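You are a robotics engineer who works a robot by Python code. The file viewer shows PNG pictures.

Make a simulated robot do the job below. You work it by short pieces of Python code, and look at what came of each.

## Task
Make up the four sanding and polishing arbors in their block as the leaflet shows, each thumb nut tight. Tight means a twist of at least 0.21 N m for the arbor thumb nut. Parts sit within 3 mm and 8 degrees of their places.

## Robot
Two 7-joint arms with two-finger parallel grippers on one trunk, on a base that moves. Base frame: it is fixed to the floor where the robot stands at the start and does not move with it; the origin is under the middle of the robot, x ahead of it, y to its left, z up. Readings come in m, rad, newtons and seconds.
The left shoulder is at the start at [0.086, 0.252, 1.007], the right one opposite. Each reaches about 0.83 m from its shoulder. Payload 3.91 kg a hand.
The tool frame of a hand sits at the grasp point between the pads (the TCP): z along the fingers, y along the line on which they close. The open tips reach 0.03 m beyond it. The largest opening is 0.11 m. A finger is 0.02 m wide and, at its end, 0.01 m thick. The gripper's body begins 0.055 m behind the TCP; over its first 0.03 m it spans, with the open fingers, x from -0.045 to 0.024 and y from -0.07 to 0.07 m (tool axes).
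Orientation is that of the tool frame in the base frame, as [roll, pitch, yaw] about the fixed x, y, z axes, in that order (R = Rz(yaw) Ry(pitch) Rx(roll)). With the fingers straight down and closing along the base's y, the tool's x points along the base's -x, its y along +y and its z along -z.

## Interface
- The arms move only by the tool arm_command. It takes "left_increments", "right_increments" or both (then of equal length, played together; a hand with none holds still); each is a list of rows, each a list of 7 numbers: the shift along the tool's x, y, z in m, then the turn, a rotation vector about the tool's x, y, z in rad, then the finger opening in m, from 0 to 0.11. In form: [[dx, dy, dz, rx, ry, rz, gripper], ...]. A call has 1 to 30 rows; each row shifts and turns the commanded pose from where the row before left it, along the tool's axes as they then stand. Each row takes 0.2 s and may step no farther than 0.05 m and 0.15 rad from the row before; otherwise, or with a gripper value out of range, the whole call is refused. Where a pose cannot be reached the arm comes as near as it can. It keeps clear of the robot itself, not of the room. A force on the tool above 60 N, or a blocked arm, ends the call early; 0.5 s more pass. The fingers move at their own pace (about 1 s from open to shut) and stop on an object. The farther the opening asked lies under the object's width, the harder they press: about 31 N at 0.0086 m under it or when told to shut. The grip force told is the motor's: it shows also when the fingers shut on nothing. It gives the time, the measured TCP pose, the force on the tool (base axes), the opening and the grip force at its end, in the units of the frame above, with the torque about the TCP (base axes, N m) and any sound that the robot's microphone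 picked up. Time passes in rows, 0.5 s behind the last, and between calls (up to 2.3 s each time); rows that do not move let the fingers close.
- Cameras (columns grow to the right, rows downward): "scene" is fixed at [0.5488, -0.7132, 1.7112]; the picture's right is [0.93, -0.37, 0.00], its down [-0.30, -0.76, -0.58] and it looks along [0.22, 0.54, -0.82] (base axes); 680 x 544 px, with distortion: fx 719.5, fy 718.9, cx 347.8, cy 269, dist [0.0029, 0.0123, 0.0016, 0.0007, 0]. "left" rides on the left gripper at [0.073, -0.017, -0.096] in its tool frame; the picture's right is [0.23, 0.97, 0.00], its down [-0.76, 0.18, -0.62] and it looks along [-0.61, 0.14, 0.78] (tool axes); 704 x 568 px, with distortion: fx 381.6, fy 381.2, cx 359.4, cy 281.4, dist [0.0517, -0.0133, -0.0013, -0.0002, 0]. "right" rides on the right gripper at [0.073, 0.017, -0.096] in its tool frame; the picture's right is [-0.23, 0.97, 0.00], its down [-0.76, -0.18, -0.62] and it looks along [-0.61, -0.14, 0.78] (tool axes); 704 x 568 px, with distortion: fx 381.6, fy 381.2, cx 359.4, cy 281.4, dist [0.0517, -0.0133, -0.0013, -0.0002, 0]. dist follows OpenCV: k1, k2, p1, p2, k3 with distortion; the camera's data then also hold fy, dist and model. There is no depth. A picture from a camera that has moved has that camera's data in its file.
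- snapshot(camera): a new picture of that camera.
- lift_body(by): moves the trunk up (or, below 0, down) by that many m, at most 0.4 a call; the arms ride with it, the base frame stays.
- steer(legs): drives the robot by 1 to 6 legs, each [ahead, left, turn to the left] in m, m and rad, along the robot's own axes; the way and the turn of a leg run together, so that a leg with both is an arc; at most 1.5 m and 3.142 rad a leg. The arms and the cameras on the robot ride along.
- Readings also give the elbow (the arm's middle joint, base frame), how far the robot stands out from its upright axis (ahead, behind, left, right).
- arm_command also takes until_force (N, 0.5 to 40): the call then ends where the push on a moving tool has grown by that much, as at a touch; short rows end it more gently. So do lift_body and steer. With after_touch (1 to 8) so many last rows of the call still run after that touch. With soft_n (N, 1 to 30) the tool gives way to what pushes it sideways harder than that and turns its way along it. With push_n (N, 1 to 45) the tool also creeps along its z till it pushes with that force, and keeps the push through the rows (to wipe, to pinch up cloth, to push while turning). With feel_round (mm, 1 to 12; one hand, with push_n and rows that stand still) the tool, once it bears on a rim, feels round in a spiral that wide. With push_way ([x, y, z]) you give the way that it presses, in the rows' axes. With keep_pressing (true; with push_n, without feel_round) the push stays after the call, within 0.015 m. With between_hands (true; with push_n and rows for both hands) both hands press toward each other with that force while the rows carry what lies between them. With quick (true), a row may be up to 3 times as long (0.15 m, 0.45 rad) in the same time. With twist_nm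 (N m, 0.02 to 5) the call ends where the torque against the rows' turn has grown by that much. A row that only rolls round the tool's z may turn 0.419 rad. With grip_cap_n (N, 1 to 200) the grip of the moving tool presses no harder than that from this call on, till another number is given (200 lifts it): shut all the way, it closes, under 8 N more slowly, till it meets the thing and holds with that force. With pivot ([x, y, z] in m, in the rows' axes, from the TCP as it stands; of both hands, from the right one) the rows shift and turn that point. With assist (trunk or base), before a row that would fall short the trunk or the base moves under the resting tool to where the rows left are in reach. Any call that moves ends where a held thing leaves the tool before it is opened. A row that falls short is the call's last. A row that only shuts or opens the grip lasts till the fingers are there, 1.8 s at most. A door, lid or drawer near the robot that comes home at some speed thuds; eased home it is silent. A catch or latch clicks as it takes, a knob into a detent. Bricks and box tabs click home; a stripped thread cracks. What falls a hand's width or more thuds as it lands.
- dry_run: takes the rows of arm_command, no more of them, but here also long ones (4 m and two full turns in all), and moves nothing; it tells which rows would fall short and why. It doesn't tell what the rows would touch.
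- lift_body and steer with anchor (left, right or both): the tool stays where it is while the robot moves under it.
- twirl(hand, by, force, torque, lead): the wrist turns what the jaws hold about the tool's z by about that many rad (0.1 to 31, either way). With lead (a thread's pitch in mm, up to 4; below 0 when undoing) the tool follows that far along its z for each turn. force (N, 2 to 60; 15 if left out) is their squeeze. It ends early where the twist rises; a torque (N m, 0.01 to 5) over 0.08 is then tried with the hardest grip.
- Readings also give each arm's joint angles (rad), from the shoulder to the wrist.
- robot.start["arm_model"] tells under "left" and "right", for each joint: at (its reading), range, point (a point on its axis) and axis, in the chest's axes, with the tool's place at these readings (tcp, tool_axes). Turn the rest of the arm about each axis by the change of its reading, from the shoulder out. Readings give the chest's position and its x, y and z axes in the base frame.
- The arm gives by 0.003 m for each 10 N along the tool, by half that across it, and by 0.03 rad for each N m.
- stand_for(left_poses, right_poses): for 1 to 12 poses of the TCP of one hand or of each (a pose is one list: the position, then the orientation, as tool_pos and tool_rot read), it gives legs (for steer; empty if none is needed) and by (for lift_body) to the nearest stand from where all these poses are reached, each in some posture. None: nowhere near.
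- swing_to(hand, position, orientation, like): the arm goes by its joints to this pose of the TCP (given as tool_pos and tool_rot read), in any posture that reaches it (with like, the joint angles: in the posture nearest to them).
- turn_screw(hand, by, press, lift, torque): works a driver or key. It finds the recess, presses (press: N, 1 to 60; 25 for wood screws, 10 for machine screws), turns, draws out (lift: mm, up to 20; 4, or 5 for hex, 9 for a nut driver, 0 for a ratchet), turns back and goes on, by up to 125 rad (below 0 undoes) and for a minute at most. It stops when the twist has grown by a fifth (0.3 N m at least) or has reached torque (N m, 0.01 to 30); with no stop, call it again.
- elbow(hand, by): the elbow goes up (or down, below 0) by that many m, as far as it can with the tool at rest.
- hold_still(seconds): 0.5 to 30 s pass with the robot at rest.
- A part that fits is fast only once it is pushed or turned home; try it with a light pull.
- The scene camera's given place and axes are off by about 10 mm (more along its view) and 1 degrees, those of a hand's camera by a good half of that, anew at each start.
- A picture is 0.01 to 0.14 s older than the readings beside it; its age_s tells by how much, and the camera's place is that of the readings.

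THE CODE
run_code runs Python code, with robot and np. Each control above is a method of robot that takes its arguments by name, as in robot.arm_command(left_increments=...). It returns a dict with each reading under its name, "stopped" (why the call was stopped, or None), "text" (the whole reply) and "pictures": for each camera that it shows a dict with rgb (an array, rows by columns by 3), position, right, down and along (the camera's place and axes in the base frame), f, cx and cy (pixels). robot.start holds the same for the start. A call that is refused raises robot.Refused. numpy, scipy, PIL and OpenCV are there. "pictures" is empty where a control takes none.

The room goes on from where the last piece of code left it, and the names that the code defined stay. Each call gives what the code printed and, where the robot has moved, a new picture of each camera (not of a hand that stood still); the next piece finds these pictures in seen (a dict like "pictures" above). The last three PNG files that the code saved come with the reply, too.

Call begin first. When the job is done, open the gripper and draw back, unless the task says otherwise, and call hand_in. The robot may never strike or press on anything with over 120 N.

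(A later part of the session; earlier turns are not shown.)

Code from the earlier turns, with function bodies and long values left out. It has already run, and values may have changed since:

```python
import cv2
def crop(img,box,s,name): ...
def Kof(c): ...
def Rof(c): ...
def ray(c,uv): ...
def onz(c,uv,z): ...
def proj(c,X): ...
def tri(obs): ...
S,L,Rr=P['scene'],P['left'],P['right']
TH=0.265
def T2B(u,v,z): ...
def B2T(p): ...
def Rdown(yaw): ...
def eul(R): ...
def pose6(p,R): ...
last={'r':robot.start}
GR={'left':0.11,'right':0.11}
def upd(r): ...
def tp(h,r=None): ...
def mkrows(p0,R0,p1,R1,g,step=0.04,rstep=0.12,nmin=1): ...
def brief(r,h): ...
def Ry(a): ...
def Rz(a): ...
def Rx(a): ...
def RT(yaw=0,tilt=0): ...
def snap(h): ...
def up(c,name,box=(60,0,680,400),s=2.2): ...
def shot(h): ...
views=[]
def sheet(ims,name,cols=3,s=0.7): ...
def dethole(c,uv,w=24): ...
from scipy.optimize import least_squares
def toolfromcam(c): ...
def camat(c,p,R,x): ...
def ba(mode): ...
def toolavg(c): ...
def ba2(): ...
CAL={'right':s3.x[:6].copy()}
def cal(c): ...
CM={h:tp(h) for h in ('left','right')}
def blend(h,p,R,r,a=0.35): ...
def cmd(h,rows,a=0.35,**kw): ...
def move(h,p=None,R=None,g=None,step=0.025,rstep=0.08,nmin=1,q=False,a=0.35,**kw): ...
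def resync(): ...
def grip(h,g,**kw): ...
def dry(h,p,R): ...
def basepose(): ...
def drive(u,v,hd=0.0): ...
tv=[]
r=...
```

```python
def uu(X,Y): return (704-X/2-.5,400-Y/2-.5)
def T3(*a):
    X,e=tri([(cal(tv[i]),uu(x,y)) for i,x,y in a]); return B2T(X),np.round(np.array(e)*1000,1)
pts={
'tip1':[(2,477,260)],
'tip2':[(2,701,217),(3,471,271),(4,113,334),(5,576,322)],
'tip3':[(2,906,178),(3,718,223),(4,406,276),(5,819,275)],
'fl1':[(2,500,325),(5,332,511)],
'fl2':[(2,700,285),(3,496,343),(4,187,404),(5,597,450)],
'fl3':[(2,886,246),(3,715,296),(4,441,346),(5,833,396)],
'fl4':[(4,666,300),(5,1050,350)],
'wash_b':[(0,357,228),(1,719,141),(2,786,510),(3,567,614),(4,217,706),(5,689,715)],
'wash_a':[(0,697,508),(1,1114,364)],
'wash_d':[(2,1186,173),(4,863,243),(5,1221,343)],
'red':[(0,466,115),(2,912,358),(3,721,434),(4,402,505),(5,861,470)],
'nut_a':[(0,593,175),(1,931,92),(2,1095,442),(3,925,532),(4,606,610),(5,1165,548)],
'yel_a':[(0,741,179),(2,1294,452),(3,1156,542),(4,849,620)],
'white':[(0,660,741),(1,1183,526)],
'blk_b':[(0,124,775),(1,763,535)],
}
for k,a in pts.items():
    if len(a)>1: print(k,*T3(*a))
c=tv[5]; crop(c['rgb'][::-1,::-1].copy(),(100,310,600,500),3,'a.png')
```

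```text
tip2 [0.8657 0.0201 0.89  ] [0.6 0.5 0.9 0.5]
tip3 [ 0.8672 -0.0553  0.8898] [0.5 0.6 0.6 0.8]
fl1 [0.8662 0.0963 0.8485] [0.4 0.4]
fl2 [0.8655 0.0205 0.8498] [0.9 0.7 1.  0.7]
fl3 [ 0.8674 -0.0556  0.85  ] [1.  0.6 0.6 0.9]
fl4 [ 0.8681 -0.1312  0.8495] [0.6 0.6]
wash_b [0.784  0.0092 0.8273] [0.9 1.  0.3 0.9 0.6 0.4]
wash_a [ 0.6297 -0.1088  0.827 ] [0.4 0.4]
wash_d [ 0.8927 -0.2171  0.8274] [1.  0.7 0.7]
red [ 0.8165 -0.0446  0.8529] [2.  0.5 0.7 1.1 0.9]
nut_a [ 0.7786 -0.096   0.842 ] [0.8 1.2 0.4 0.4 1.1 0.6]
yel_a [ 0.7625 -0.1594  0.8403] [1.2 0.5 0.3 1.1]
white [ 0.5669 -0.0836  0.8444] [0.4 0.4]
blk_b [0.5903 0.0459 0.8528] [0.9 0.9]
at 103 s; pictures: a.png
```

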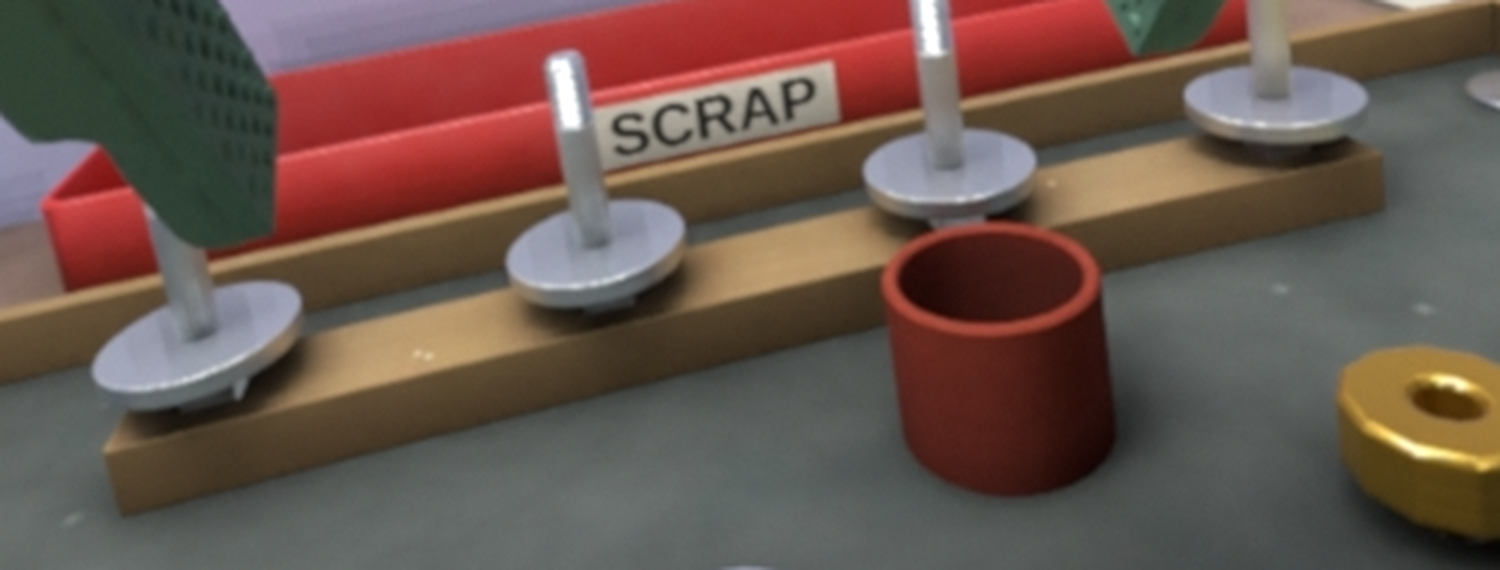

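```python
from scipy.ndimage import map_coordinates, gaussian_filter
_shot0=shot
def shot(h):
    c=_shot0(h); c['w']=last['r'][h+'_grip_width']; return c
for c in tv+views: c['w']=0.11
def toolcam(c):  # camera expressed in the tool frame
    return camat(c,np.zeros(3),np.eye(3),CAL[c['h']])
def gmask(c,dil=4):
    m=np.zeros(c['rgb'].shape[:2],np.uint8); ct=toolcam(c); w=c['w']/2
    for s in (-1,1):
        for (z0,z1,t0,t1) in [(0.03,0.01,0.009,0.011),(0.012,-0.055,0.016,0.022)]:
            Pt=np.array([[x,s*(w+y),z] for x in (-.0105,.0105) for y,z in [(0,z0),(t0,z0),(0,z1),(t1,z1)]])
            cv2.fillConvexPoly(m,cv2.convexHull(np.round(proj(ct,Pt)).astype(np.int32)),1)
    cv2.fillPoly(m,[np.array([[0,415],[704,315],[704,568],[0,568]]) if c['h']=='right' else np.array([[0,400],[704,480],[704,568],[0,568]])],1)
    return cv2.dilate(m,np.ones((2*dil+1,2*dil+1),np.uint8))
def edgefit(cs,model,x0,free,search=(8,4,2.5),thr=3.0,scale=1e-3,vis=None,usemask=True):
    """model(x,cam)->(P Nx3, Q Nx3 points just outside). cs: calibrated cameras"""
    x=np.array(x0,float); free=list(free)
    ims=[gaussian_filter(c['rgb'].astype(np.float32),(0.6,0.6,0)) for c in cs]; ms=[gmask(c) if usemask else np.zeros((568,704),np.uint8) for c in cs]
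    for k in search:
        data=[]; xs=x.copy()
        for c,im,m in zip(cs,ims,ms):
            Pp,Tt=model(xs,c,xs); p=proj(c,Pp); t=proj(c,Pp+1e-4*Tt)-p; t/=np.linalg.norm(t,axis=1)[:,None]; n=np.c_[t[:,1],-t[:,0]]
            s=np.arange(-k-1,k+1.01,.25); G=p[:,None]+n[:,None]*s[None,:,None]
            pr=np.stack([map_coordinates(im[...,ch],[G[...,1],G[...,0]],order=3,mode='nearest') for ch in range(3)],-1)
            g=np.linalg.norm(pr[:,4:]-pr[:,:-4],axis=-1); ss=s[2:-2]
            j=np.argmax(g*np.exp(-.5*(ss/(k*1.2))**2),1); j=np.array([ (lambda a,b:a+np.argmax(g[i,a:b]))(max(0,jj-3),jj+4) for i,jj in enumerate(j)])
            ok=(j>0)&(j<len(ss)-1); j=np.clip(j,1,len(ss)-2); I=np.arange(len(j))
            a,b,d=g[I,j-1],g[I,j],g[I,j+1]; off=ss[j]+.25*np.clip(.5*(a-d)/(a-2*b+d-1e-9),-1,1)
            e=p+n*off[:,None]; ok&=(b>thr)&(p[:,0]>4)&(p[:,0]<700)&(p[:,1]>4)&(p[:,1]<560)
            pi=np.clip(np.round(p).astype(int),0,[703,567]); ok&=m[pi[:,1],pi[:,0]]==0
            data.append((e,n,ok))
        def res(y):
            xx=x.copy(); xx[free]=y
            return np.concatenate([(((proj(c,model(xx,c,xs)[0])-e)*n).sum(1))[ok] for c,(e,n,ok) in zip(cs,data)])
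        sol=least_squares(res,x[free],loss='cauchy',f_scale=0.6,x_scale=scale,diff_step=None); x[free]=sol.x
    if vis is not None:
        for c,(e,n,ok) in zip(cs,data):
            p=proj(c,model(x,c,xs)[0]); 
            if ok.sum()==0: continue
            lo=p[ok].min(0);hi=p[ok].max(0); ce=(lo+hi)/2; hw=max(30,(hi-lo).max()/2+12); f=240/hw
            M=np.array([[-f,0,240+f*ce[0]],[0,-f,240+f*ce[1]]]); im=cv2.warpAffine(c['rgb'],M,(480,480),flags=cv2.INTER_CUBIC)
            for q,o in zip(p,ok): cv2.circle(im,tuple(int(round(v)) for v in M@[q[0],q[1],1]),1,(255,0,0) if o else (0,0,255),-1)
            vis.append(im)
    return x,float(np.median(np.abs(sol.fun))),len(sol.fun)
ANG=np.linspace(0,2*np.pi,72,endpoint=False); CD=np.c_[np.cos(ANG),np.sin(ANG),0*ANG]; CT=np.c_[-np.sin(ANG),np.cos(ANG),0*ANG]
def cylmodel(x,c,xs):   # x,y,ztop,r,height : outline of an upright cylinder
    d=c['position']-xs[:3]; near=(CD@d)>xs[3]
    Pp=x[:3]+x[3]*CD; Pp[near,2]-=x[4]; return Pp,CT
def circmodel(x,c,xs): return x[:3]+x[3]*CD,CT
def fitcyl(cs,pT,r,h=0,free=(0,1),vis=None,**kw):
    x,e,n=edgefit([cal(c) for c in cs],cylmodel,list(T2B(*pT))+[r,h],free,vis=vis,**kw); return np.r_[B2T(x[:3]),x[3:]],round(e,2),n
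vis=[]
print('fl2',fitcyl([tv[i] for i in (2,3,4,5)],(.8655,.0205,.85),.018,.004,(0,1,2,3,4),vis))
print('fl3',fitcyl([tv[i] for i in (2,3,4,5)],(.8674,-.0556,.85),.018,.004,(0,1,2,3,4),vis))
print('washb',fitcyl([tv[i] for i in (2,3,4,5)],(.784,.0092,.8273),.014,.001,(0,1,2,3),vis))
sheet(vis,'a.png',cols=4,s=.75)
m=gmask(tv[3],0); im=tv[3]['rgb'].copy(); im[cv2.morphologyEx(m,cv2.MORPH_GRADIENT,np.ones((2,2)))>0]=(255,0,0); crop(im,(0,100,704,450),2,'b.png')
```

```text
fl2 (array([0.866 , 0.0203, 0.8508, 0.0181, 0.0005]), 0.42, 247)
fl3 (array([ 0.8671, -0.0553,  0.8509,  0.0178,  0.001 ]), 0.36, 248)
washb (array([0.7842, 0.0097, 0.8271, 0.0135, 0.001 ]), 0.41, 288)
at 103 s; pictures: a.png, b.png
```

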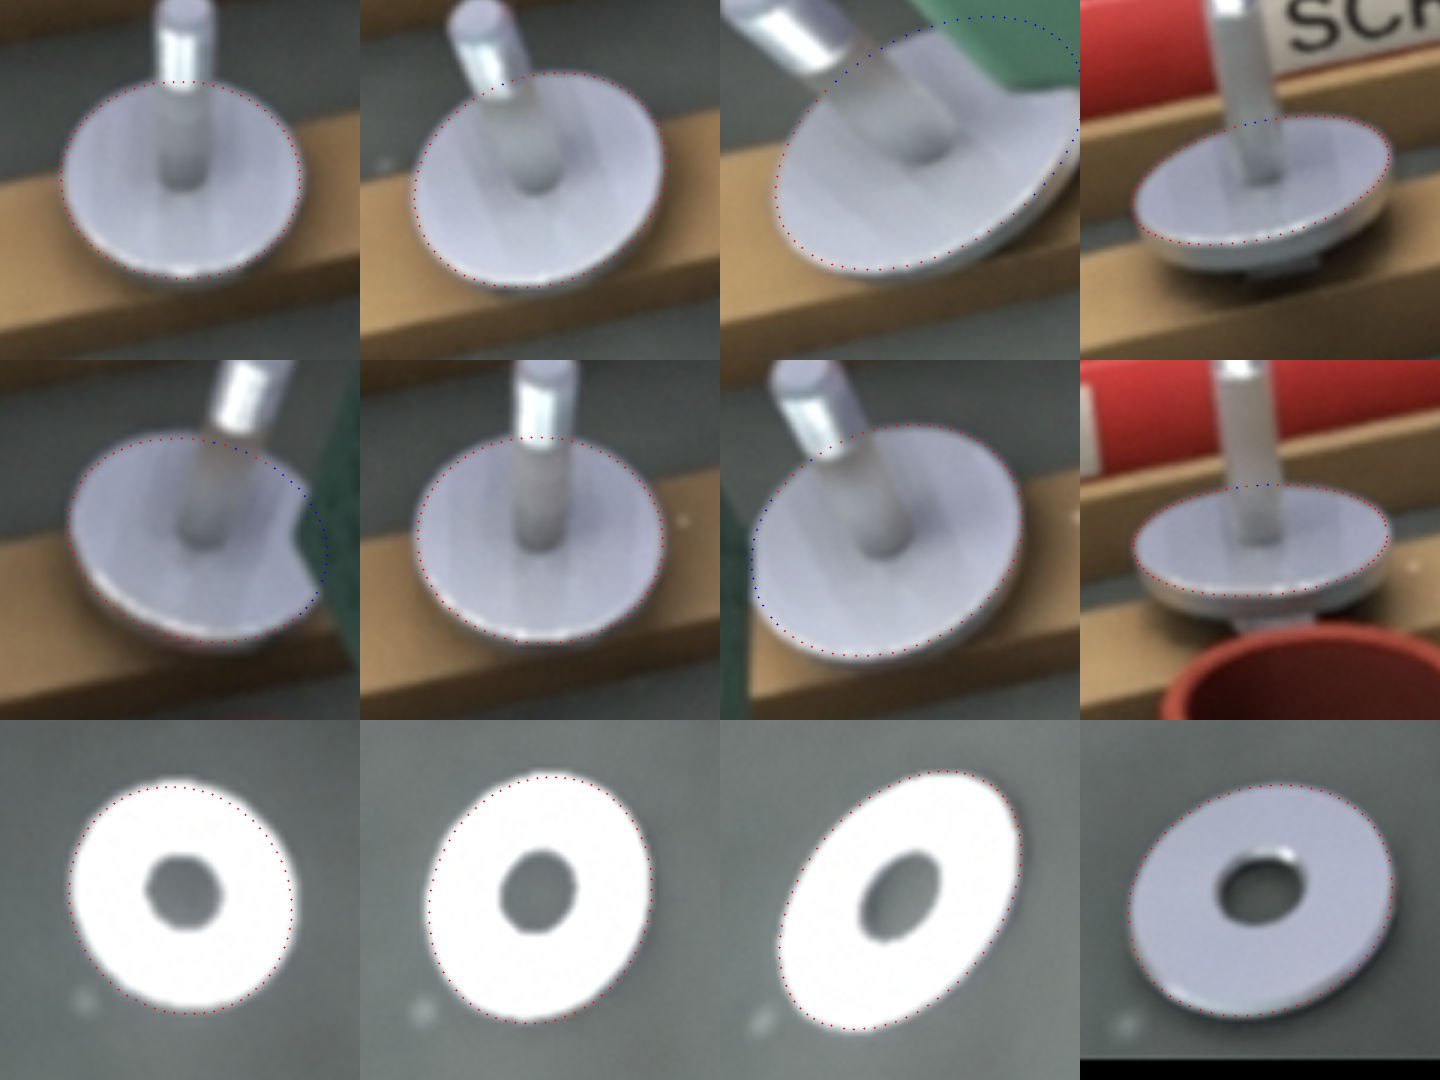

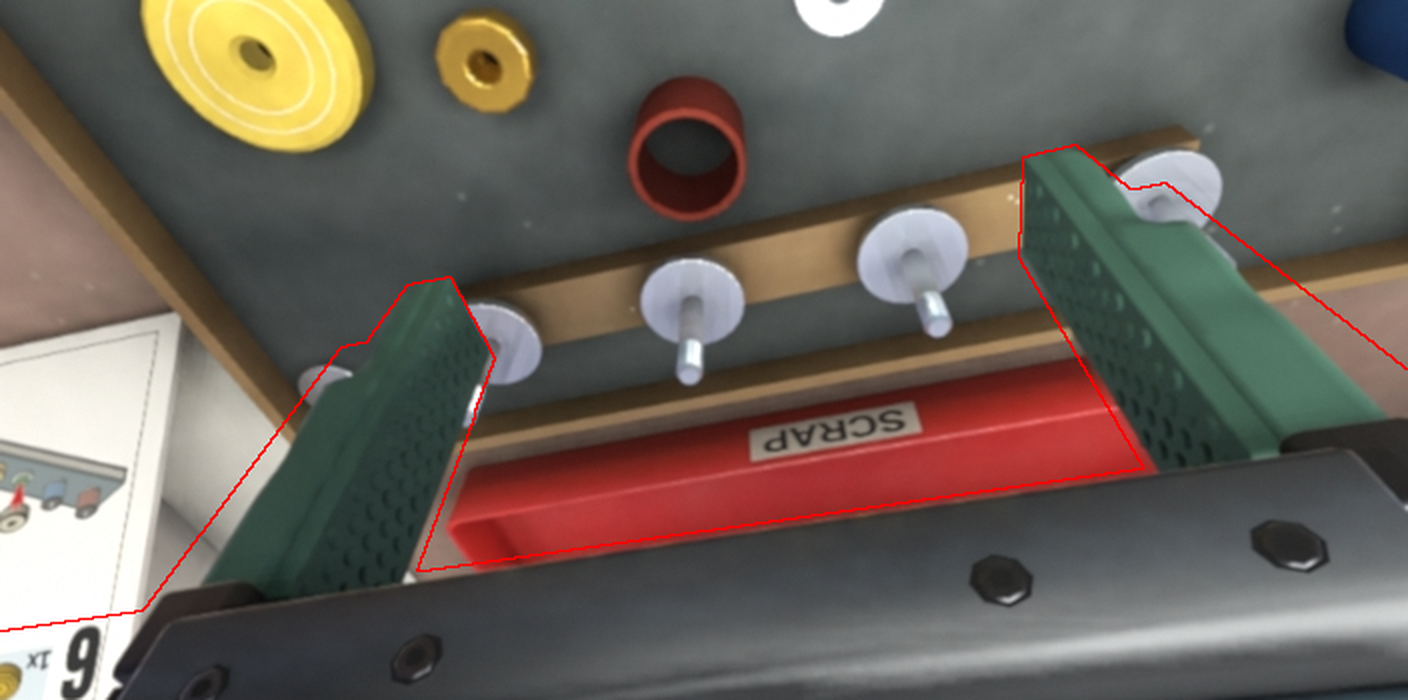

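```python
def settle(h='right'):
    r=cmd(h,[[0,0,0,0,0,0,GR[h]]]*2,a=0); return r
def rel(c,pT):  # table-frame offset of a point from the TCP as that picture has it
    return np.array(pT[:3])-B2T(toolavg(c)[0])
def shift(h,dT,**kw):
    return move(h,CM[h][0]+T2B(*dT),**kw)
def centre(pT,r,hh=0,tol=0.0005,n=4,free=(0,1),vis=None,h='right',off=(0,0),fit=None,**kw):
    pT=np.array(pT,float)
    for i in range(n):
        c=shot(h); x,e,m=(fit or fitcyl)([c],pT,r,hh,free,vis,**kw); d=rel(c,x); d[:2]-=off
        print('  seen',x,e,m,'rel mm',np.round(d*1000,2))
        pT=x[:3].copy()
        if np.hypot(d[0],d[1])<tol or i==n-1: break
        assert np.hypot(d[0],d[1])<0.012
        shift(h,(d[0],d[1],0),q=True,a=0,step=.004)
    return x,d,c
ARB=[(.8650,.0962),(.8660,.0205),(.8671,-.0553),(.8681,-.1312)]
r=move('right',T2B(.78,-.05,.98),RT(0,0.3),step=.02,rstep=.06,g=.045)
r=move('right',T2B(.80,-.12,.97),RT(0.01,0),step=.02,rstep=.06)
dry('right',T2B(*ARB[3],.94),RT(0.01,0))
r=move('right',T2B(*ARB[3],.94),RT(0.01,0),step=.012); print(r['right_joint angles'],B2T(np.array(r['right_elbow'])))
vis=[];x,d,c=centre((*ARB[3],.8505),.018,.0005,vis=vis); sheet(vis,'a.png',cols=4,s=.75)
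```

```text
[right] t=104.5 T=[ 0.7789 -0.0489  0.9807] rot=[ 3.139  0.305 -2.878] F=[0.0, -0.2, -0.7] M=[-0.04, 0.01, 0.01] w=0.0447 f=0.0 stop=None
[right] t=106.1 T=[ 0.7985 -0.1212  0.9723] rot=[-3.141 -0.001 -2.868] F=[0.4, -0.2, 0.7] M=[-0.01, -0.01, -0.01] w=0.0447 f=0.0 stop=None
every row is in reach
[right] t=108.0 T=[ 0.8689 -0.131   0.941 ] rot=[ 3.14   0.    -2.865] F=[0.9, -0.1, 0.9] M=[-0.02, 0.02, 0.0] w=0.0447 f=0.1 stop=None
[2.398, 0.454, -1.593, 0.888, -1.468, 1.745, -2.709] [ 0.583  -0.2344  1.0765]
  seen [ 0.8686 -0.1302  0.8505  0.018   0.0005] 0.08 70 rel mm [ -0.5    0.93 -89.7 ]
  seen [ 0.8685 -0.1305  0.8505  0.018   0.0005] 0.14 68 rel mm [  0.18  -0.49 -89.12]
  seen [ 0.8686 -0.1311  0.8505  0.018   0.0005] 0.12 70 rel mm [  0.31  -1.27 -89.32]
  seen [ 0.8687 -0.1317  0.8505  0.018   0.0005] 0.13 70 rel mm [ -0.11   0.34 -89.57]
at 110 s; pictures: scene, right, a.png
```

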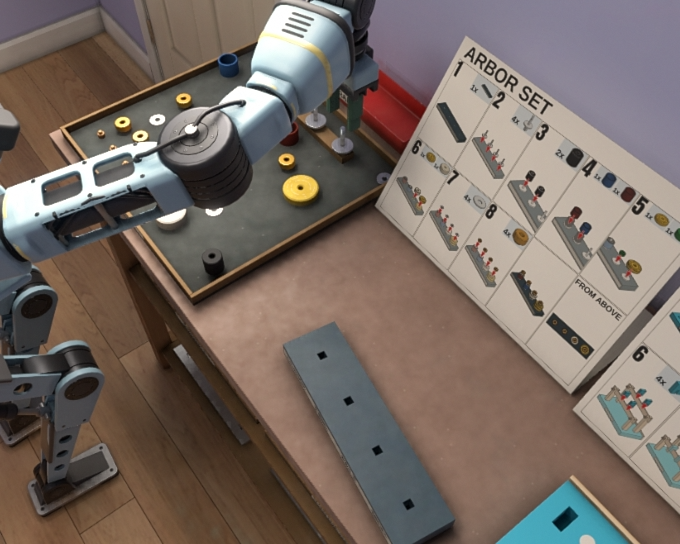

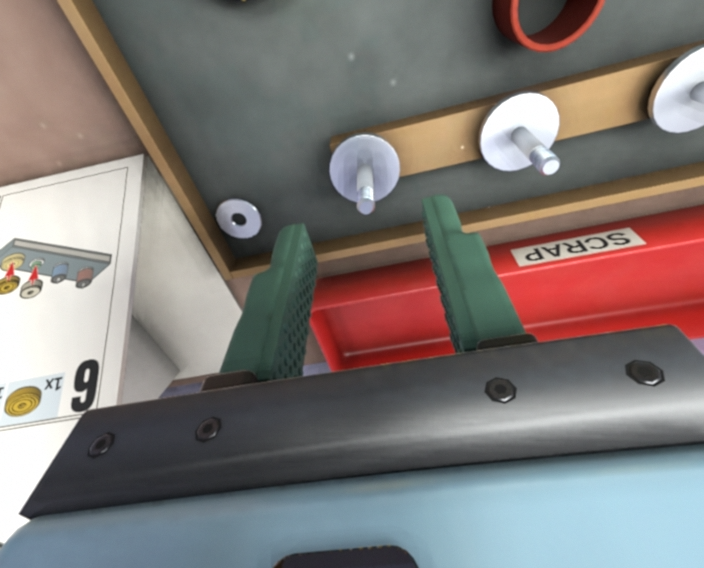

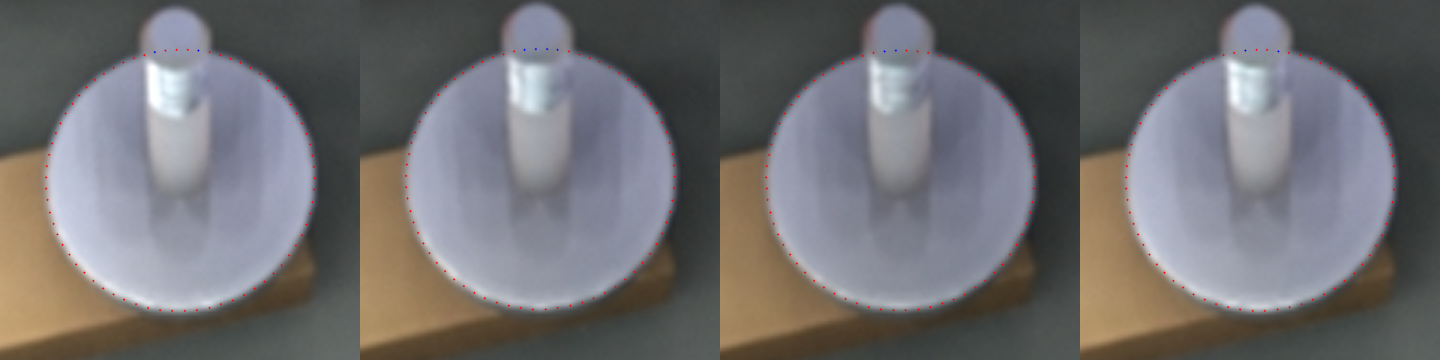

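```python
r=shift('right',(0,0,.885-CM['right'][0][2]),step=.005,until_force=4,g=.04)
vis=[];x,d,c=centre(x[:3],.018,.0005,vis=vis,n=3)
r=grip('right',0.0,grip_cap_n=25)
r=upd(robot.hold_still(seconds=.5)); print(r['right_mean force'],r['right_torque'],r['right_grip_width'])
c=shot('right'); x,e,m=fitcyl([c],x[:3],.018,.0005,(0,1),vis); print(x,e,m,rel(c,x))
sheet(vis,'a.png',cols=4,s=.75)
```

```text
[right] t=112.3 T=[ 0.8694 -0.1324  0.8843] rot=[-3.142  0.001 -2.868] F=[0.4, 0.0, 0.1] M=[-0.03, -0.02, 0.03] w=0.0396 f=0.1 stop=None
  seen [ 0.8672 -0.1309  0.8505  0.018   0.0005] 0.32 64 rel mm [ -1.24   0.99 -33.4 ]
  seen [ 0.8677 -0.1312  0.8505  0.018   0.0005] 0.14 72 rel mm [  0.19  -0.57 -34.58]
  seen [ 0.8682 -0.1309  0.8505  0.018   0.0005] 0.15 68 rel mm [  0.15   0.21 -34.13]
[right] t=114.8 T=[ 0.8682 -0.131   0.8847] rot=[-3.14   0.002 -2.866] F=[-0.3, 0.9, -0.6] M=[0.02, -0.02, 0.01] w=0.0071 f=23.7 stop=None
[0.04, 0.17, 0.15] [0.02, -0.03, 0.01] 0.0071
[ 0.8678 -0.1307  0.8505  0.018   0.0005] 0.08 30 [-0.0002  0.0003 -0.034 ]
at 115 s; pictures: scene, right, a.png
```

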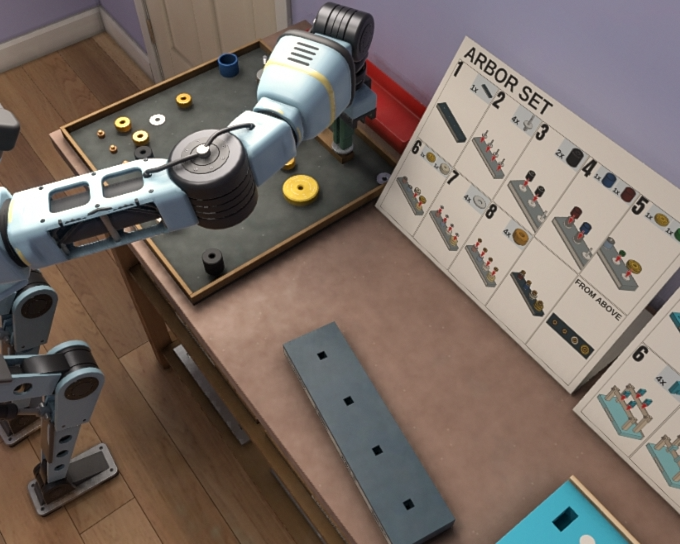

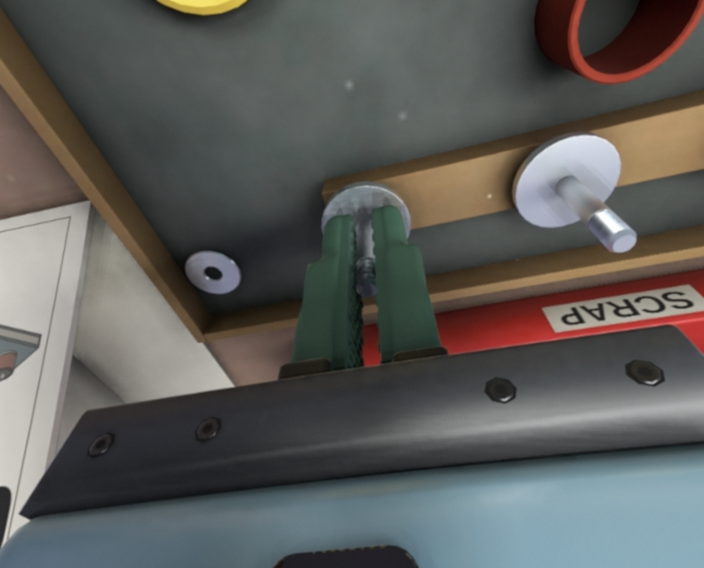

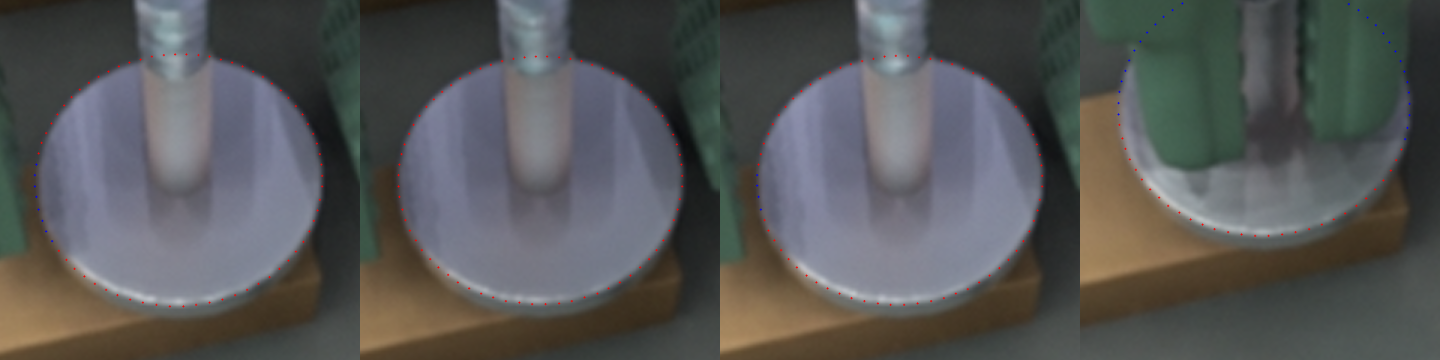

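```python
r=shift('right',(0,0,.03),step=.003,until_force=8)
r=shift('right',(0,0,.07),step=.012)
r=move('right',T2B(.70,-.10,.99),step=.02)
c=shot('right'); pT=B2T(toolavg(c)[0])+[0,0,-.034]; vis=[]; x,e,m=fitcyl([c],pT,.018,.0005,(0,1),vis); print(x,e,m,rel(c,x)); sheet(vis,'a.png',cols=1,s=.75)
```

```text
[right] t=117.9 T=[ 0.8682 -0.1319  0.9138] rot=[-3.14   0.002 -2.866] F=[-0.1, -0.3, -0.7] M=[-0.04, 0.0, -0.01] w=0.0071 f=23.2 stop=None
[right] t=119.7 T=[ 0.8677 -0.1321  0.9847] rot=[-3.141  0.002 -2.868] F=[0.7, 0.1, -1.1] M=[-0.03, -0.03, 0.04] w=0.0071 f=23.5 stop=None
[right] t=121.9 T=[ 0.699  -0.098   0.9892] rot=[-3.139  0.004 -2.868] F=[-0.9, 0.5, 0.0] M=[0.02, 0.02, 0.0] w=0.0071 f=23.4 stop=None
[ 0.6987 -0.0988  0.9549  0.018   0.0005] 0.16 30 [ 0.0001  0.0003 -0.034 ]
at 122 s; pictures: scene, right, a.png
```

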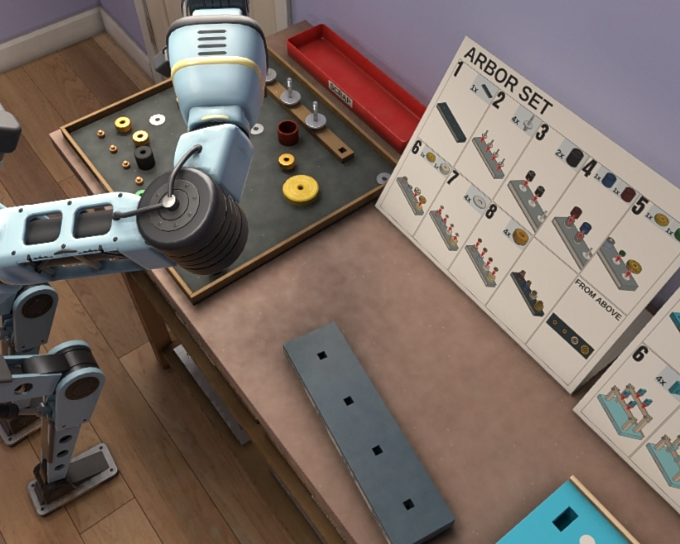

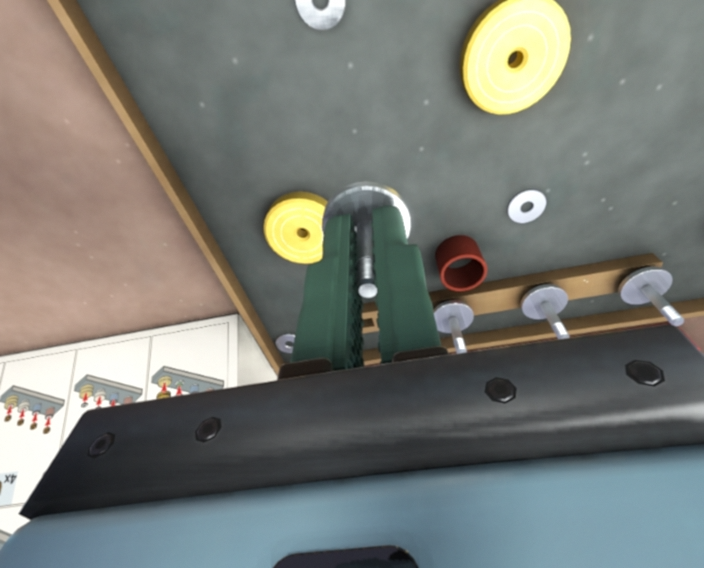

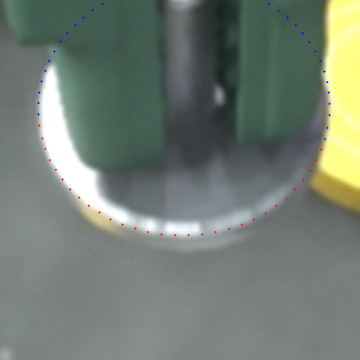

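```python
r=drive(.11,-.38)
def seg(a,b,n):
    a=np.array(a,float);b=np.array(b,float); t=(np.arange(n)+.5)/n; return a+(b-a)*t[:,None],np.tile((b-a)/np.linalg.norm(b-a),(n,1))
def mkblock(holes=(0,1,2,3),edges=True):
    def model(x,c,xs):  # x,y,z,yaw*0.1,pitch,hole half,halfL,halfW
        S_=[]
        for j in holes:
            y0=(1.5-j)*x[4]; a=x[5]; b=.7*a
            S_+=[seg((a,y0-b),(a,y0+b),6),seg((-a,y0-b),(-a,y0+b),6),seg((-b,y0+a),(b,y0+a),6),seg((-b,y0-a),(b,y0-a),6)]
        if edges:
            l,w=x[6],x[7]
            S_+=[seg((w,-l*.97),(w,l*.97),50),seg((-w,-l*.97),(-w,l*.97),50),seg((-w*.9,l),(w*.9,l),14),seg((-w*.9,-l),(w*.9,-l),14)]
        Pp=np.vstack([s[0] for s in S_]);Tt=np.vstack([s[1] for s in S_]); R=Rz(TH+x[3]*10)
        return np.c_[Pp,0*Pp[:,0]]@R.T+x[:3],np.c_[Tt,0*Tt[:,0]]@R.T
    return model
xb=np.r_[T2B(.5886,-.5483,.8477),-.01528,.0755,.0053,.152,.04]
vis=[]
xb,e,n=edgefit([cal(c) for c in views[:12]],mkblock(),xb,range(8),search=(5,3,2.5),vis=vis); print(B2T(xb[:3]),xb[3:],e,n)
for c in views[:12]:
    a=edgefit([cal(c)],mkblock(edges=False),xb,(0,1,3),search=(4,2.5))[0]; b=edgefit([cal(c)],mkblock(),xb,(0,1,3),search=(4,2.5))[0]
    print(np.round(B2T(a[:3]-xb[:3])*1000,2),np.round(B2T(b[:3]-xb[:3])*1000,2),round(a[3]*10,4),round(b[3]*10,4))
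sheet(vis[:3],'a.png',cols=3,s=1)
```

```text
base (array([ 0.1136, -0.3803]), 0.27) None
[ 0.5885 -0.5487  0.8479] [-0.0152  0.0755  0.0051  0.1537  0.0396] 0.4310196433794763 2000
[-0.16 -0.43  0.  ] [-0.19 -0.49  0.  ] -0.1509 -0.1509
[ 0.06 -0.14  0.  ] [-0.06 -0.18  0.  ] -0.1503 -0.1505
[0.36 0.29 0.  ] [0.3  0.24 0.  ] -0.1535 -0.1539
[0.95 0.35 0.  ] [0.97 0.29 0.  ] -0.1491 -0.1497
[-0.46 -0.4   0.  ] [-0.47 -0.4   0.  ] -0.1531 -0.1531
[0.07 0.03 0.  ] [0.09 0.03 0.  ] -0.1533 -0.1531
[0.12 0.11 0.  ] [0.07 0.08 0.  ] -0.1521 -0.152
[ 0.01 -0.03  0.  ] [ 0.01 -0.05  0.  ] -0.1515 -0.1514
[-0.08  0.34  0.  ] [-0.11  0.35  0.  ] -0.1509 -0.1511
[-0.15  0.85  0.  ] [-0.14  0.79  0.  ] -0.1525 -0.1528
[0.69 0.84 0.  ] [0.58 0.69 0.  ] -0.1494 -0.1503
[-0.12 -0.26  0.  ] [-0.06 -0.39  0.  ] -0.1502 -0.151
at 127 s; pictures: scene, right, left, a.png
```

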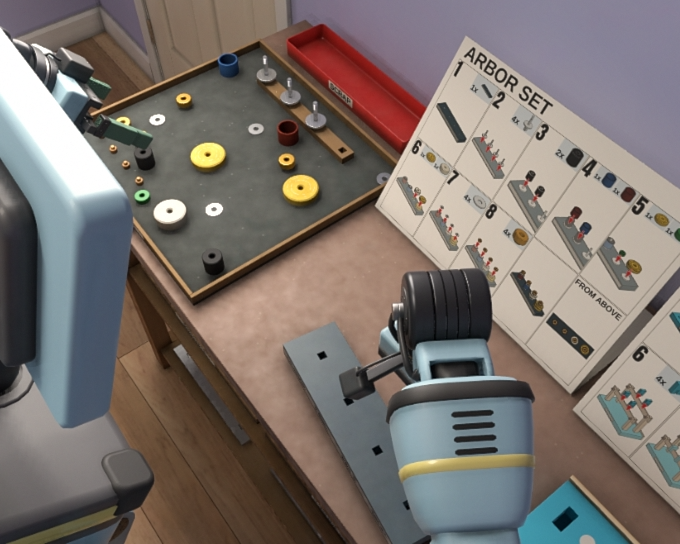

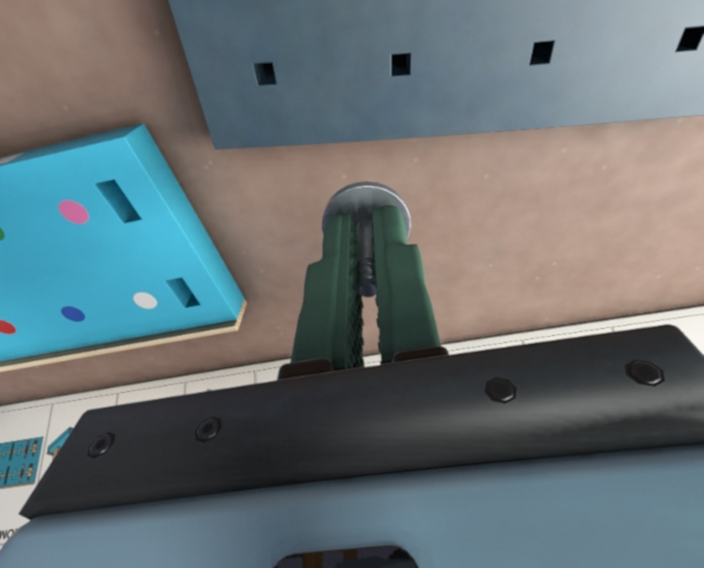

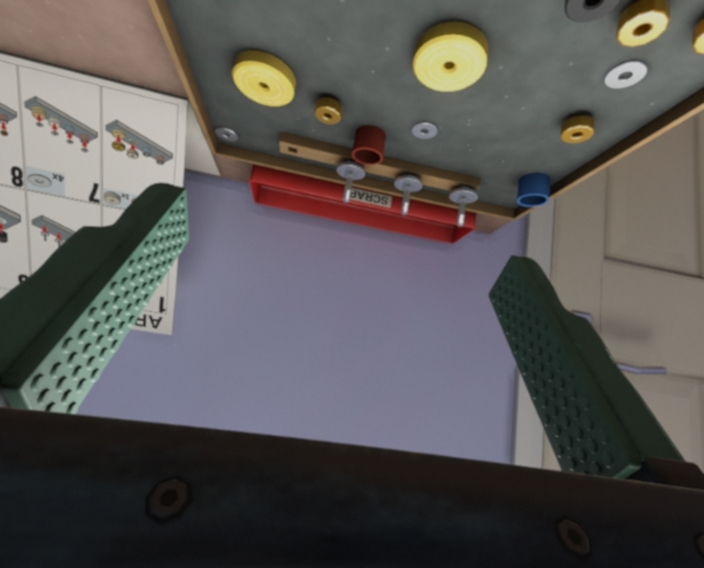

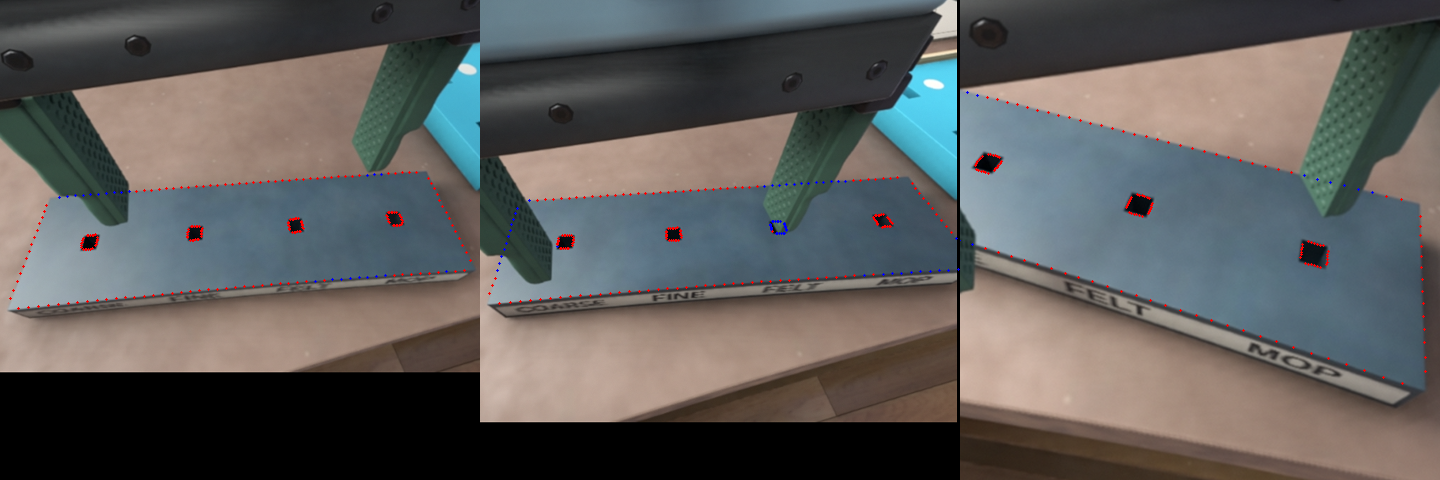

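```python
xb[:3]=T2B(.5910,-.5492,.8479)
HOLES=[0,1,2,3]
def holepos(x,j): return B2T(x[:3]+Rz(TH+x[3]*10)@np.array([0,(1.5-j)*x[4],0]))
def fitblock(c,holes=None,vis=None,free=(0,1,2,3),search=(8,4,2.5)):
    x,e,n=edgefit([cal(c)],mkblock(HOLES if holes is None else holes),xb,(0,1,3),search=search)
    x,e,n=edgefit([cal(c)],mkblock(HOLES if holes is None else holes),x,free,search=(2.5,2),vis=vis); return x,e,n
def centre_hole(j,off=(0,0),tol=.0003,n=6,vis=None,gain=1.0):
    for i in range(n):
        c=shot('right'); x,e,m=fitblock(c,[k for k in HOLES if k!=j],vis); hp=holepos(x,j); d=rel(c,hp); d[:2]-=off
        yawtool=np.arctan2(*(-toolavg(c)[1][[1,0],0]))-TH
        print('  hole',hp,'yaw',round(x[3]*10,4),'tool',round(yawtool,4),round(e,2),m,'rel mm',np.round(d*1000,2))
        if np.hypot(d[0],d[1])<tol or i==n-1: break
        assert np.hypot(d[0],d[1])<0.008
        shift('right',(d[0]*gain,d[1]*gain,0),q=True,a=0,step=.004)
    return x,d,c
c=shot('right'); x,e,n=fitblock(c); print(B2T(x[:3]),x[3],e,n)
hp=holepos(xb,3); Rblk=RT(-0.152,0)
r=move('right',T2B(hp[0],hp[1],.95),Rblk,step=.015,rstep=.04)
r=move('right',T2B(hp[0],hp[1],.913),Rblk,step=.006,until_force=4)
vis=[];x,d,c=centre_hole(3,off=(0,.0003),vis=vis); sheet(vis[-1:],'a.png',cols=1,s=2)
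```

```text
[ 0.5913 -0.5497  0.8473] -0.015211030262423023 0.21166753154965218 152
[right] t=128.8 T=[ 0.5758 -0.6598  0.9508] rot=[-3.137 -0.004 -3.031] F=[0.2, 1.0, -1.5] M=[0.0, 0.01, -0.03] w=0.0071 f=23.8 stop=None
[right] t=130.7 T=[ 0.5731 -0.6624  0.9124] rot=[-3.14   0.    -3.031] F=[-0.4, -0.3, -0.6] M=[-0.03, -0.01, 0.01] w=0.0071 f=23.6 stop=None
  hole [ 0.5728 -0.662   0.8466] yaw -0.1643 tool -0.154 0.34 82 rel mm [  0.69   0.23 -65.26]
  hole [ 0.5744 -0.6621  0.8466] yaw -0.1554 tool -0.1534 0.15 83 rel mm [  0.53   0.36 -64.98]
  hole [ 0.5739 -0.6616  0.846 ] yaw -0.1647 tool -0.1544 0.31 83 rel mm [ -1.8    0.09 -64.61]
  hole [ 0.5728 -0.6616  0.8475] yaw -0.1637 tool -0.1531 0.28 83 rel mm [ -0.27  -0.25 -65.  ]
  hole [ 0.5735 -0.6627  0.8464] yaw -0.155 tool -0.1538 0.14 83 rel mm [  1.01  -0.14 -65.35]
  hole [ 0.5741 -0.6604  0.8466] yaw -0.1554 tool -0.1533 0.14 83 rel mm [  1.21   0.14 -65.11]
at 133 s; pictures: scene, right, a.png
```

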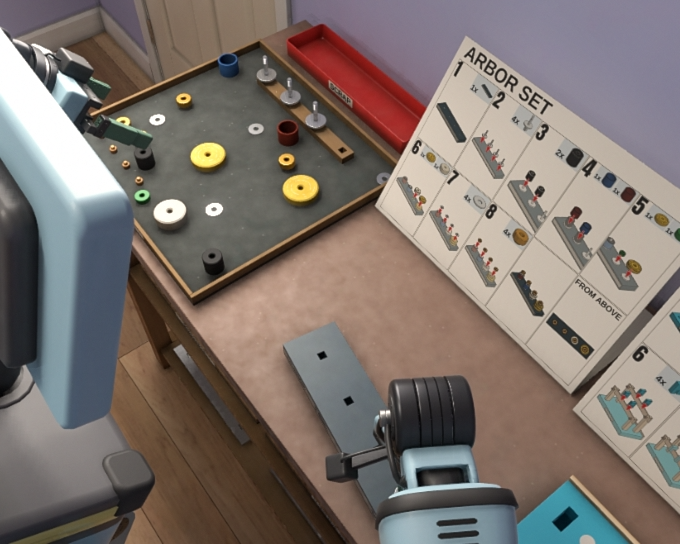

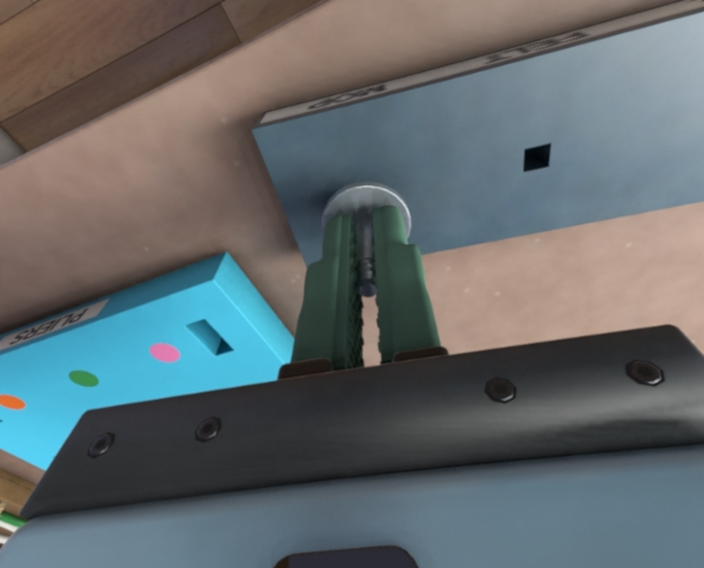

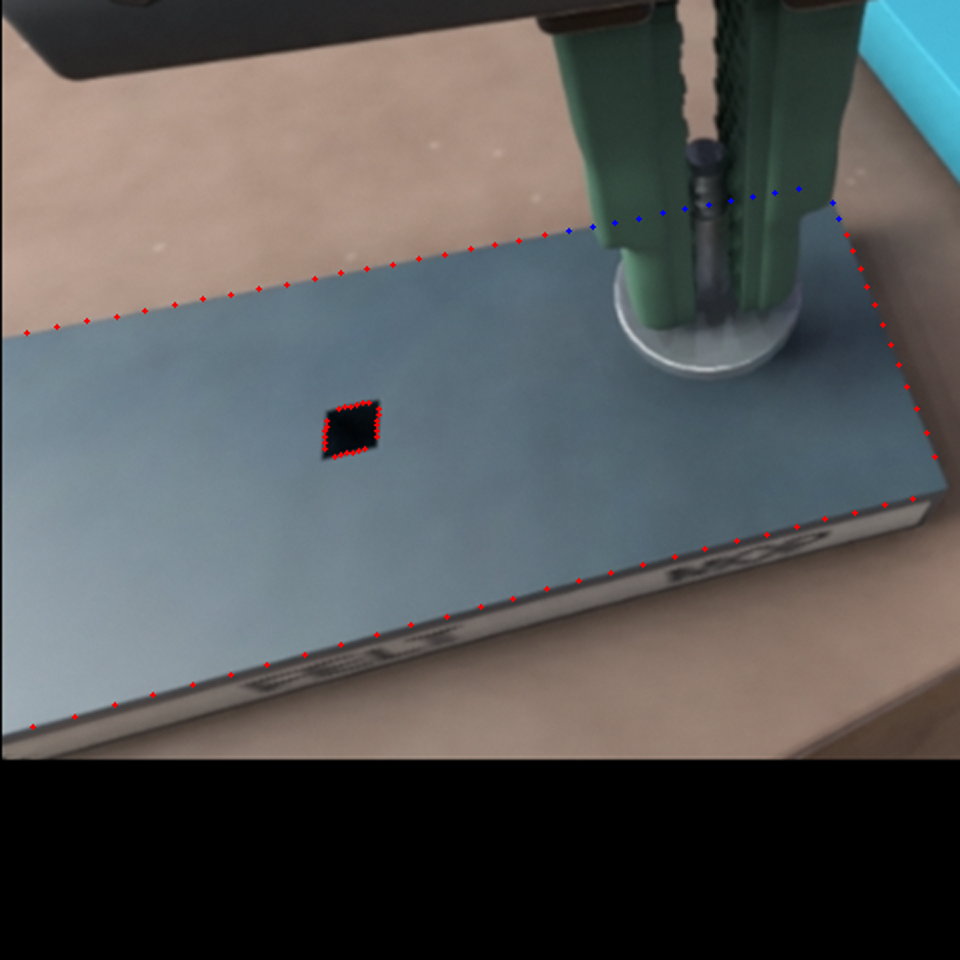

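```python
def edgefit(cs,model,x0,free,search=(8,4,2.5),thr=3.0,scale=1e-3,vis=None,usemask=True,extra=None,chan=None):
    x=np.array(x0,float); free=list(free)
    ims=[gaussian_filter((c['rgb'].astype(np.float32) if chan is None else chan(c['rgb'].astype(np.float32))),(0.6,0.6,0)) for c in cs]
    ms=[gmask(c) if usemask else np.zeros((568,704),np.uint8) for c in cs]
    if extra is not None: ms=[m|extra for m in ms]
    for k in search:
        data=[]; xs=x.copy()
        for c,im,m in zip(cs,ims,ms):
            out=model(xs,c,xs); Pp,Tt=out[:2]; p=proj(c,Pp); t=proj(c,Pp+1e-4*Tt)-p; t/=np.linalg.norm(t,axis=1)[:,None]; n=np.c_[t[:,1],-t[:,0]]
            s=np.arange(-k-1,k+1.01,.25); G=p[:,None]+n[:,None]*s[None,:,None]
            pr=np.stack([map_coordinates(im[...,ch],[G[...,1],G[...,0]],order=3,mode='nearest') for ch in range(im.shape[2])],-1)
            df=pr[:,4:]-pr[:,:-4]; g=np.linalg.norm(df,axis=-1); ss=s[2:-2]
            if len(out)>2:   # direction in which the picture must get darker
                sg=np.sign(np.round(((proj(c,Pp+1e-4*out[2])-p)*n).sum(1),6)); g=g*(df.sum(-1)*sg[:,None]<=0)
            j=np.argmax(g*np.exp(-.5*(ss/(k*1.2))**2),1); j=np.array([ (lambda a,b:a+np.argmax(g[i,a:b]))(max(0,jj-3),jj+4) for i,jj in enumerate(j)])
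            ok=(j>0)&(j<len(ss)-1); j=np.clip(j,1,len(ss)-2); I=np.arange(len(j))
            a,b,d=g[I,j-1],g[I,j],g[I,j+1]; off=ss[j]+.25*np.clip(.5*(a-d)/(a-2*b+d-1e-9),-1,1)
            e=p+n*off[:,None]; ok&=(b>thr)&(p[:,0]>4)&(p[:,0]<700)&(p[:,1]>4)&(p[:,1]<560)
            Xc=(Pp-c['position'])@Rof(c); ok&=(Xc[:,2]>0.02)&(np.hypot(Xc[:,0],Xc[:,1])<1.3*Xc[:,2])
            pi=np.clip(np.round(p).astype(int),0,[703,567]); ok&=m[pi[:,1],pi[:,0]]==0
            data.append((e,n,ok))
        def res(y):
            xx=x.copy(); xx[free]=y
            return np.concatenate([(((proj(c,model(xx,c,xs)[0])-e)*n).sum(1))[ok] for c,(e,n,ok) in zip(cs,data)])
        sol=least_squares(res,x[free],loss='cauchy',f_scale=0.6,x_scale=scale); x[free]=sol.x
    if vis is not None:
        for c,(e,n,ok) in zip(cs,data):
            p=proj(c,model(x,c,xs)[0]); 
            if ok.sum()==0: continue
            lo=p[ok].min(0);hi=p[ok].max(0); ce=(lo+hi)/2; hw=max(30,(hi-lo).max()/2+12); f=240/hw
            M=np.array([[-f,0,240+f*ce[0]],[0,-f,240+f*ce[1]]]); im=cv2.warpAffine(c['rgb'],M,(480,480),flags=cv2.INTER_CUBIC)
            for q,o in zip(p,ok):
                if np.abs(q).max()<3000: cv2.circle(im,tuple(int(round(v)) for v in M@[q[0],q[1],1]),1,(255,0,0) if o else (0,0,255),-1)
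            vis.append(im)
    return x,float(np.median(np.abs(sol.fun))),len(sol.fun)
def mkblock(holes=(0,1,2,3),edges=True):
    def model(x,c,xs):
        S_=[];D=[]
        for j in holes:
            y0=(1.5-j)*x[4]; a=x[5]; b=.7*a
            S_+=[seg((a,y0-b),(a,y0+b),6),seg((-a,y0-b),(-a,y0+b),6),seg((-b,y0+a),(b,y0+a),6),seg((-b,y0-a),(b,y0-a),6)]; D+=[(-1,0),(1,0),(0,-1),(0,1)]
        if edges:
            l,w=x[6],x[7]
            S_+=[seg((w,-l*.97),(w,l*.97),60),seg((-w,-l*.97),(-w,l*.97),60),seg((-w*.9,l),(w*.9,l),16),seg((-w*.9,-l),(w*.9,-l),16)]; D+=[(0,0),(-1,0),(0,0),(0,0)]
        Pp=np.vstack([s[0] for s in S_]);Tt=np.vstack([s[1] for s in S_]); Dd=np.vstack([np.tile(d,(len(s[0]),1)) for s,d in zip(S_,D)]); R=Rz(TH+x[3]*10)
        f=lambda A:np.c_[A,0*A[:,0]]@R.T
        return f(Pp)+x[:3],f(Tt),f(Dd)
    return model
def nudge(h,d,lift=.005,dz=0):
    R=CM[h][1]; g=GR[h]
    rows=[list(R.T@T2B(d[0],d[1],lift))+[0,0,0,g],[0,0,0,0,0,0,g]]+[list(R.T@T2B(0,0,(dz-lift)/2))+[0,0,0,g]]*2
    return cmd(h,[[float(v) for v in w] for w in rows],a=0)
def centre_hole(j,off=(0,0),tol=.0003,n=6,vis=None,gain=0.9):
    for i in range(n):
        c=shot('right'); x,e,m=fitblock(c,[k for k in HOLES if k!=j],vis); hp=holepos(x,j); d=rel(c,hp); d[:2]-=off
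        yawtool=np.arctan2(*(-toolavg(c)[1][[1,0],0]))-TH
        print('  hole',hp,'yaw',round(x[3]*10,4),'tool',round(yawtool,4),round(e,2),m,'rel mm',np.round(d*1000,2))
        if np.hypot(d[0],d[1])<tol or i==n-1: break
        assert np.hypot(d[0],d[1])<0.008
        nudge('right',d*gain)
    return x,d,c
vis=[];x,d,c=centre_hole(3,off=(0,.0003),vis=vis); sheet(vis[-1:],'a.png',cols=1,s=2)
```

```text
hole [ 0.5743 -0.6604  0.8466] yaw -0.1536 tool -0.1533 0.1 94 rel mm [  1.4    0.14 -65.17]
  hole [ 0.5739 -0.6613  0.8478] yaw -0.1538 tool -0.1539 0.1 94 rel mm [ -1.66  -0.41 -66.45]
  hole [ 0.5747 -0.6624  0.8463] yaw -0.1539 tool -0.1539 0.09 93 rel mm [  0.67   0.39 -65.68]
  hole [ 0.5747 -0.6619  0.8466] yaw -0.1538 tool -0.1537 0.09 94 rel mm [  0.57   0.36 -66.22]
  hole [ 0.5737 -0.6624  0.8464] yaw -0.1531 tool -0.1533 0.1 94 rel mm [ -0.47  -0.29 -65.82]
  hole [ 0.5747 -0.6628  0.8459] yaw -0.1528 tool -0.1528 0.1 94 rel mm [  0.32  -0.9  -65.98]
at 139 s; pictures: scene, a.png
```

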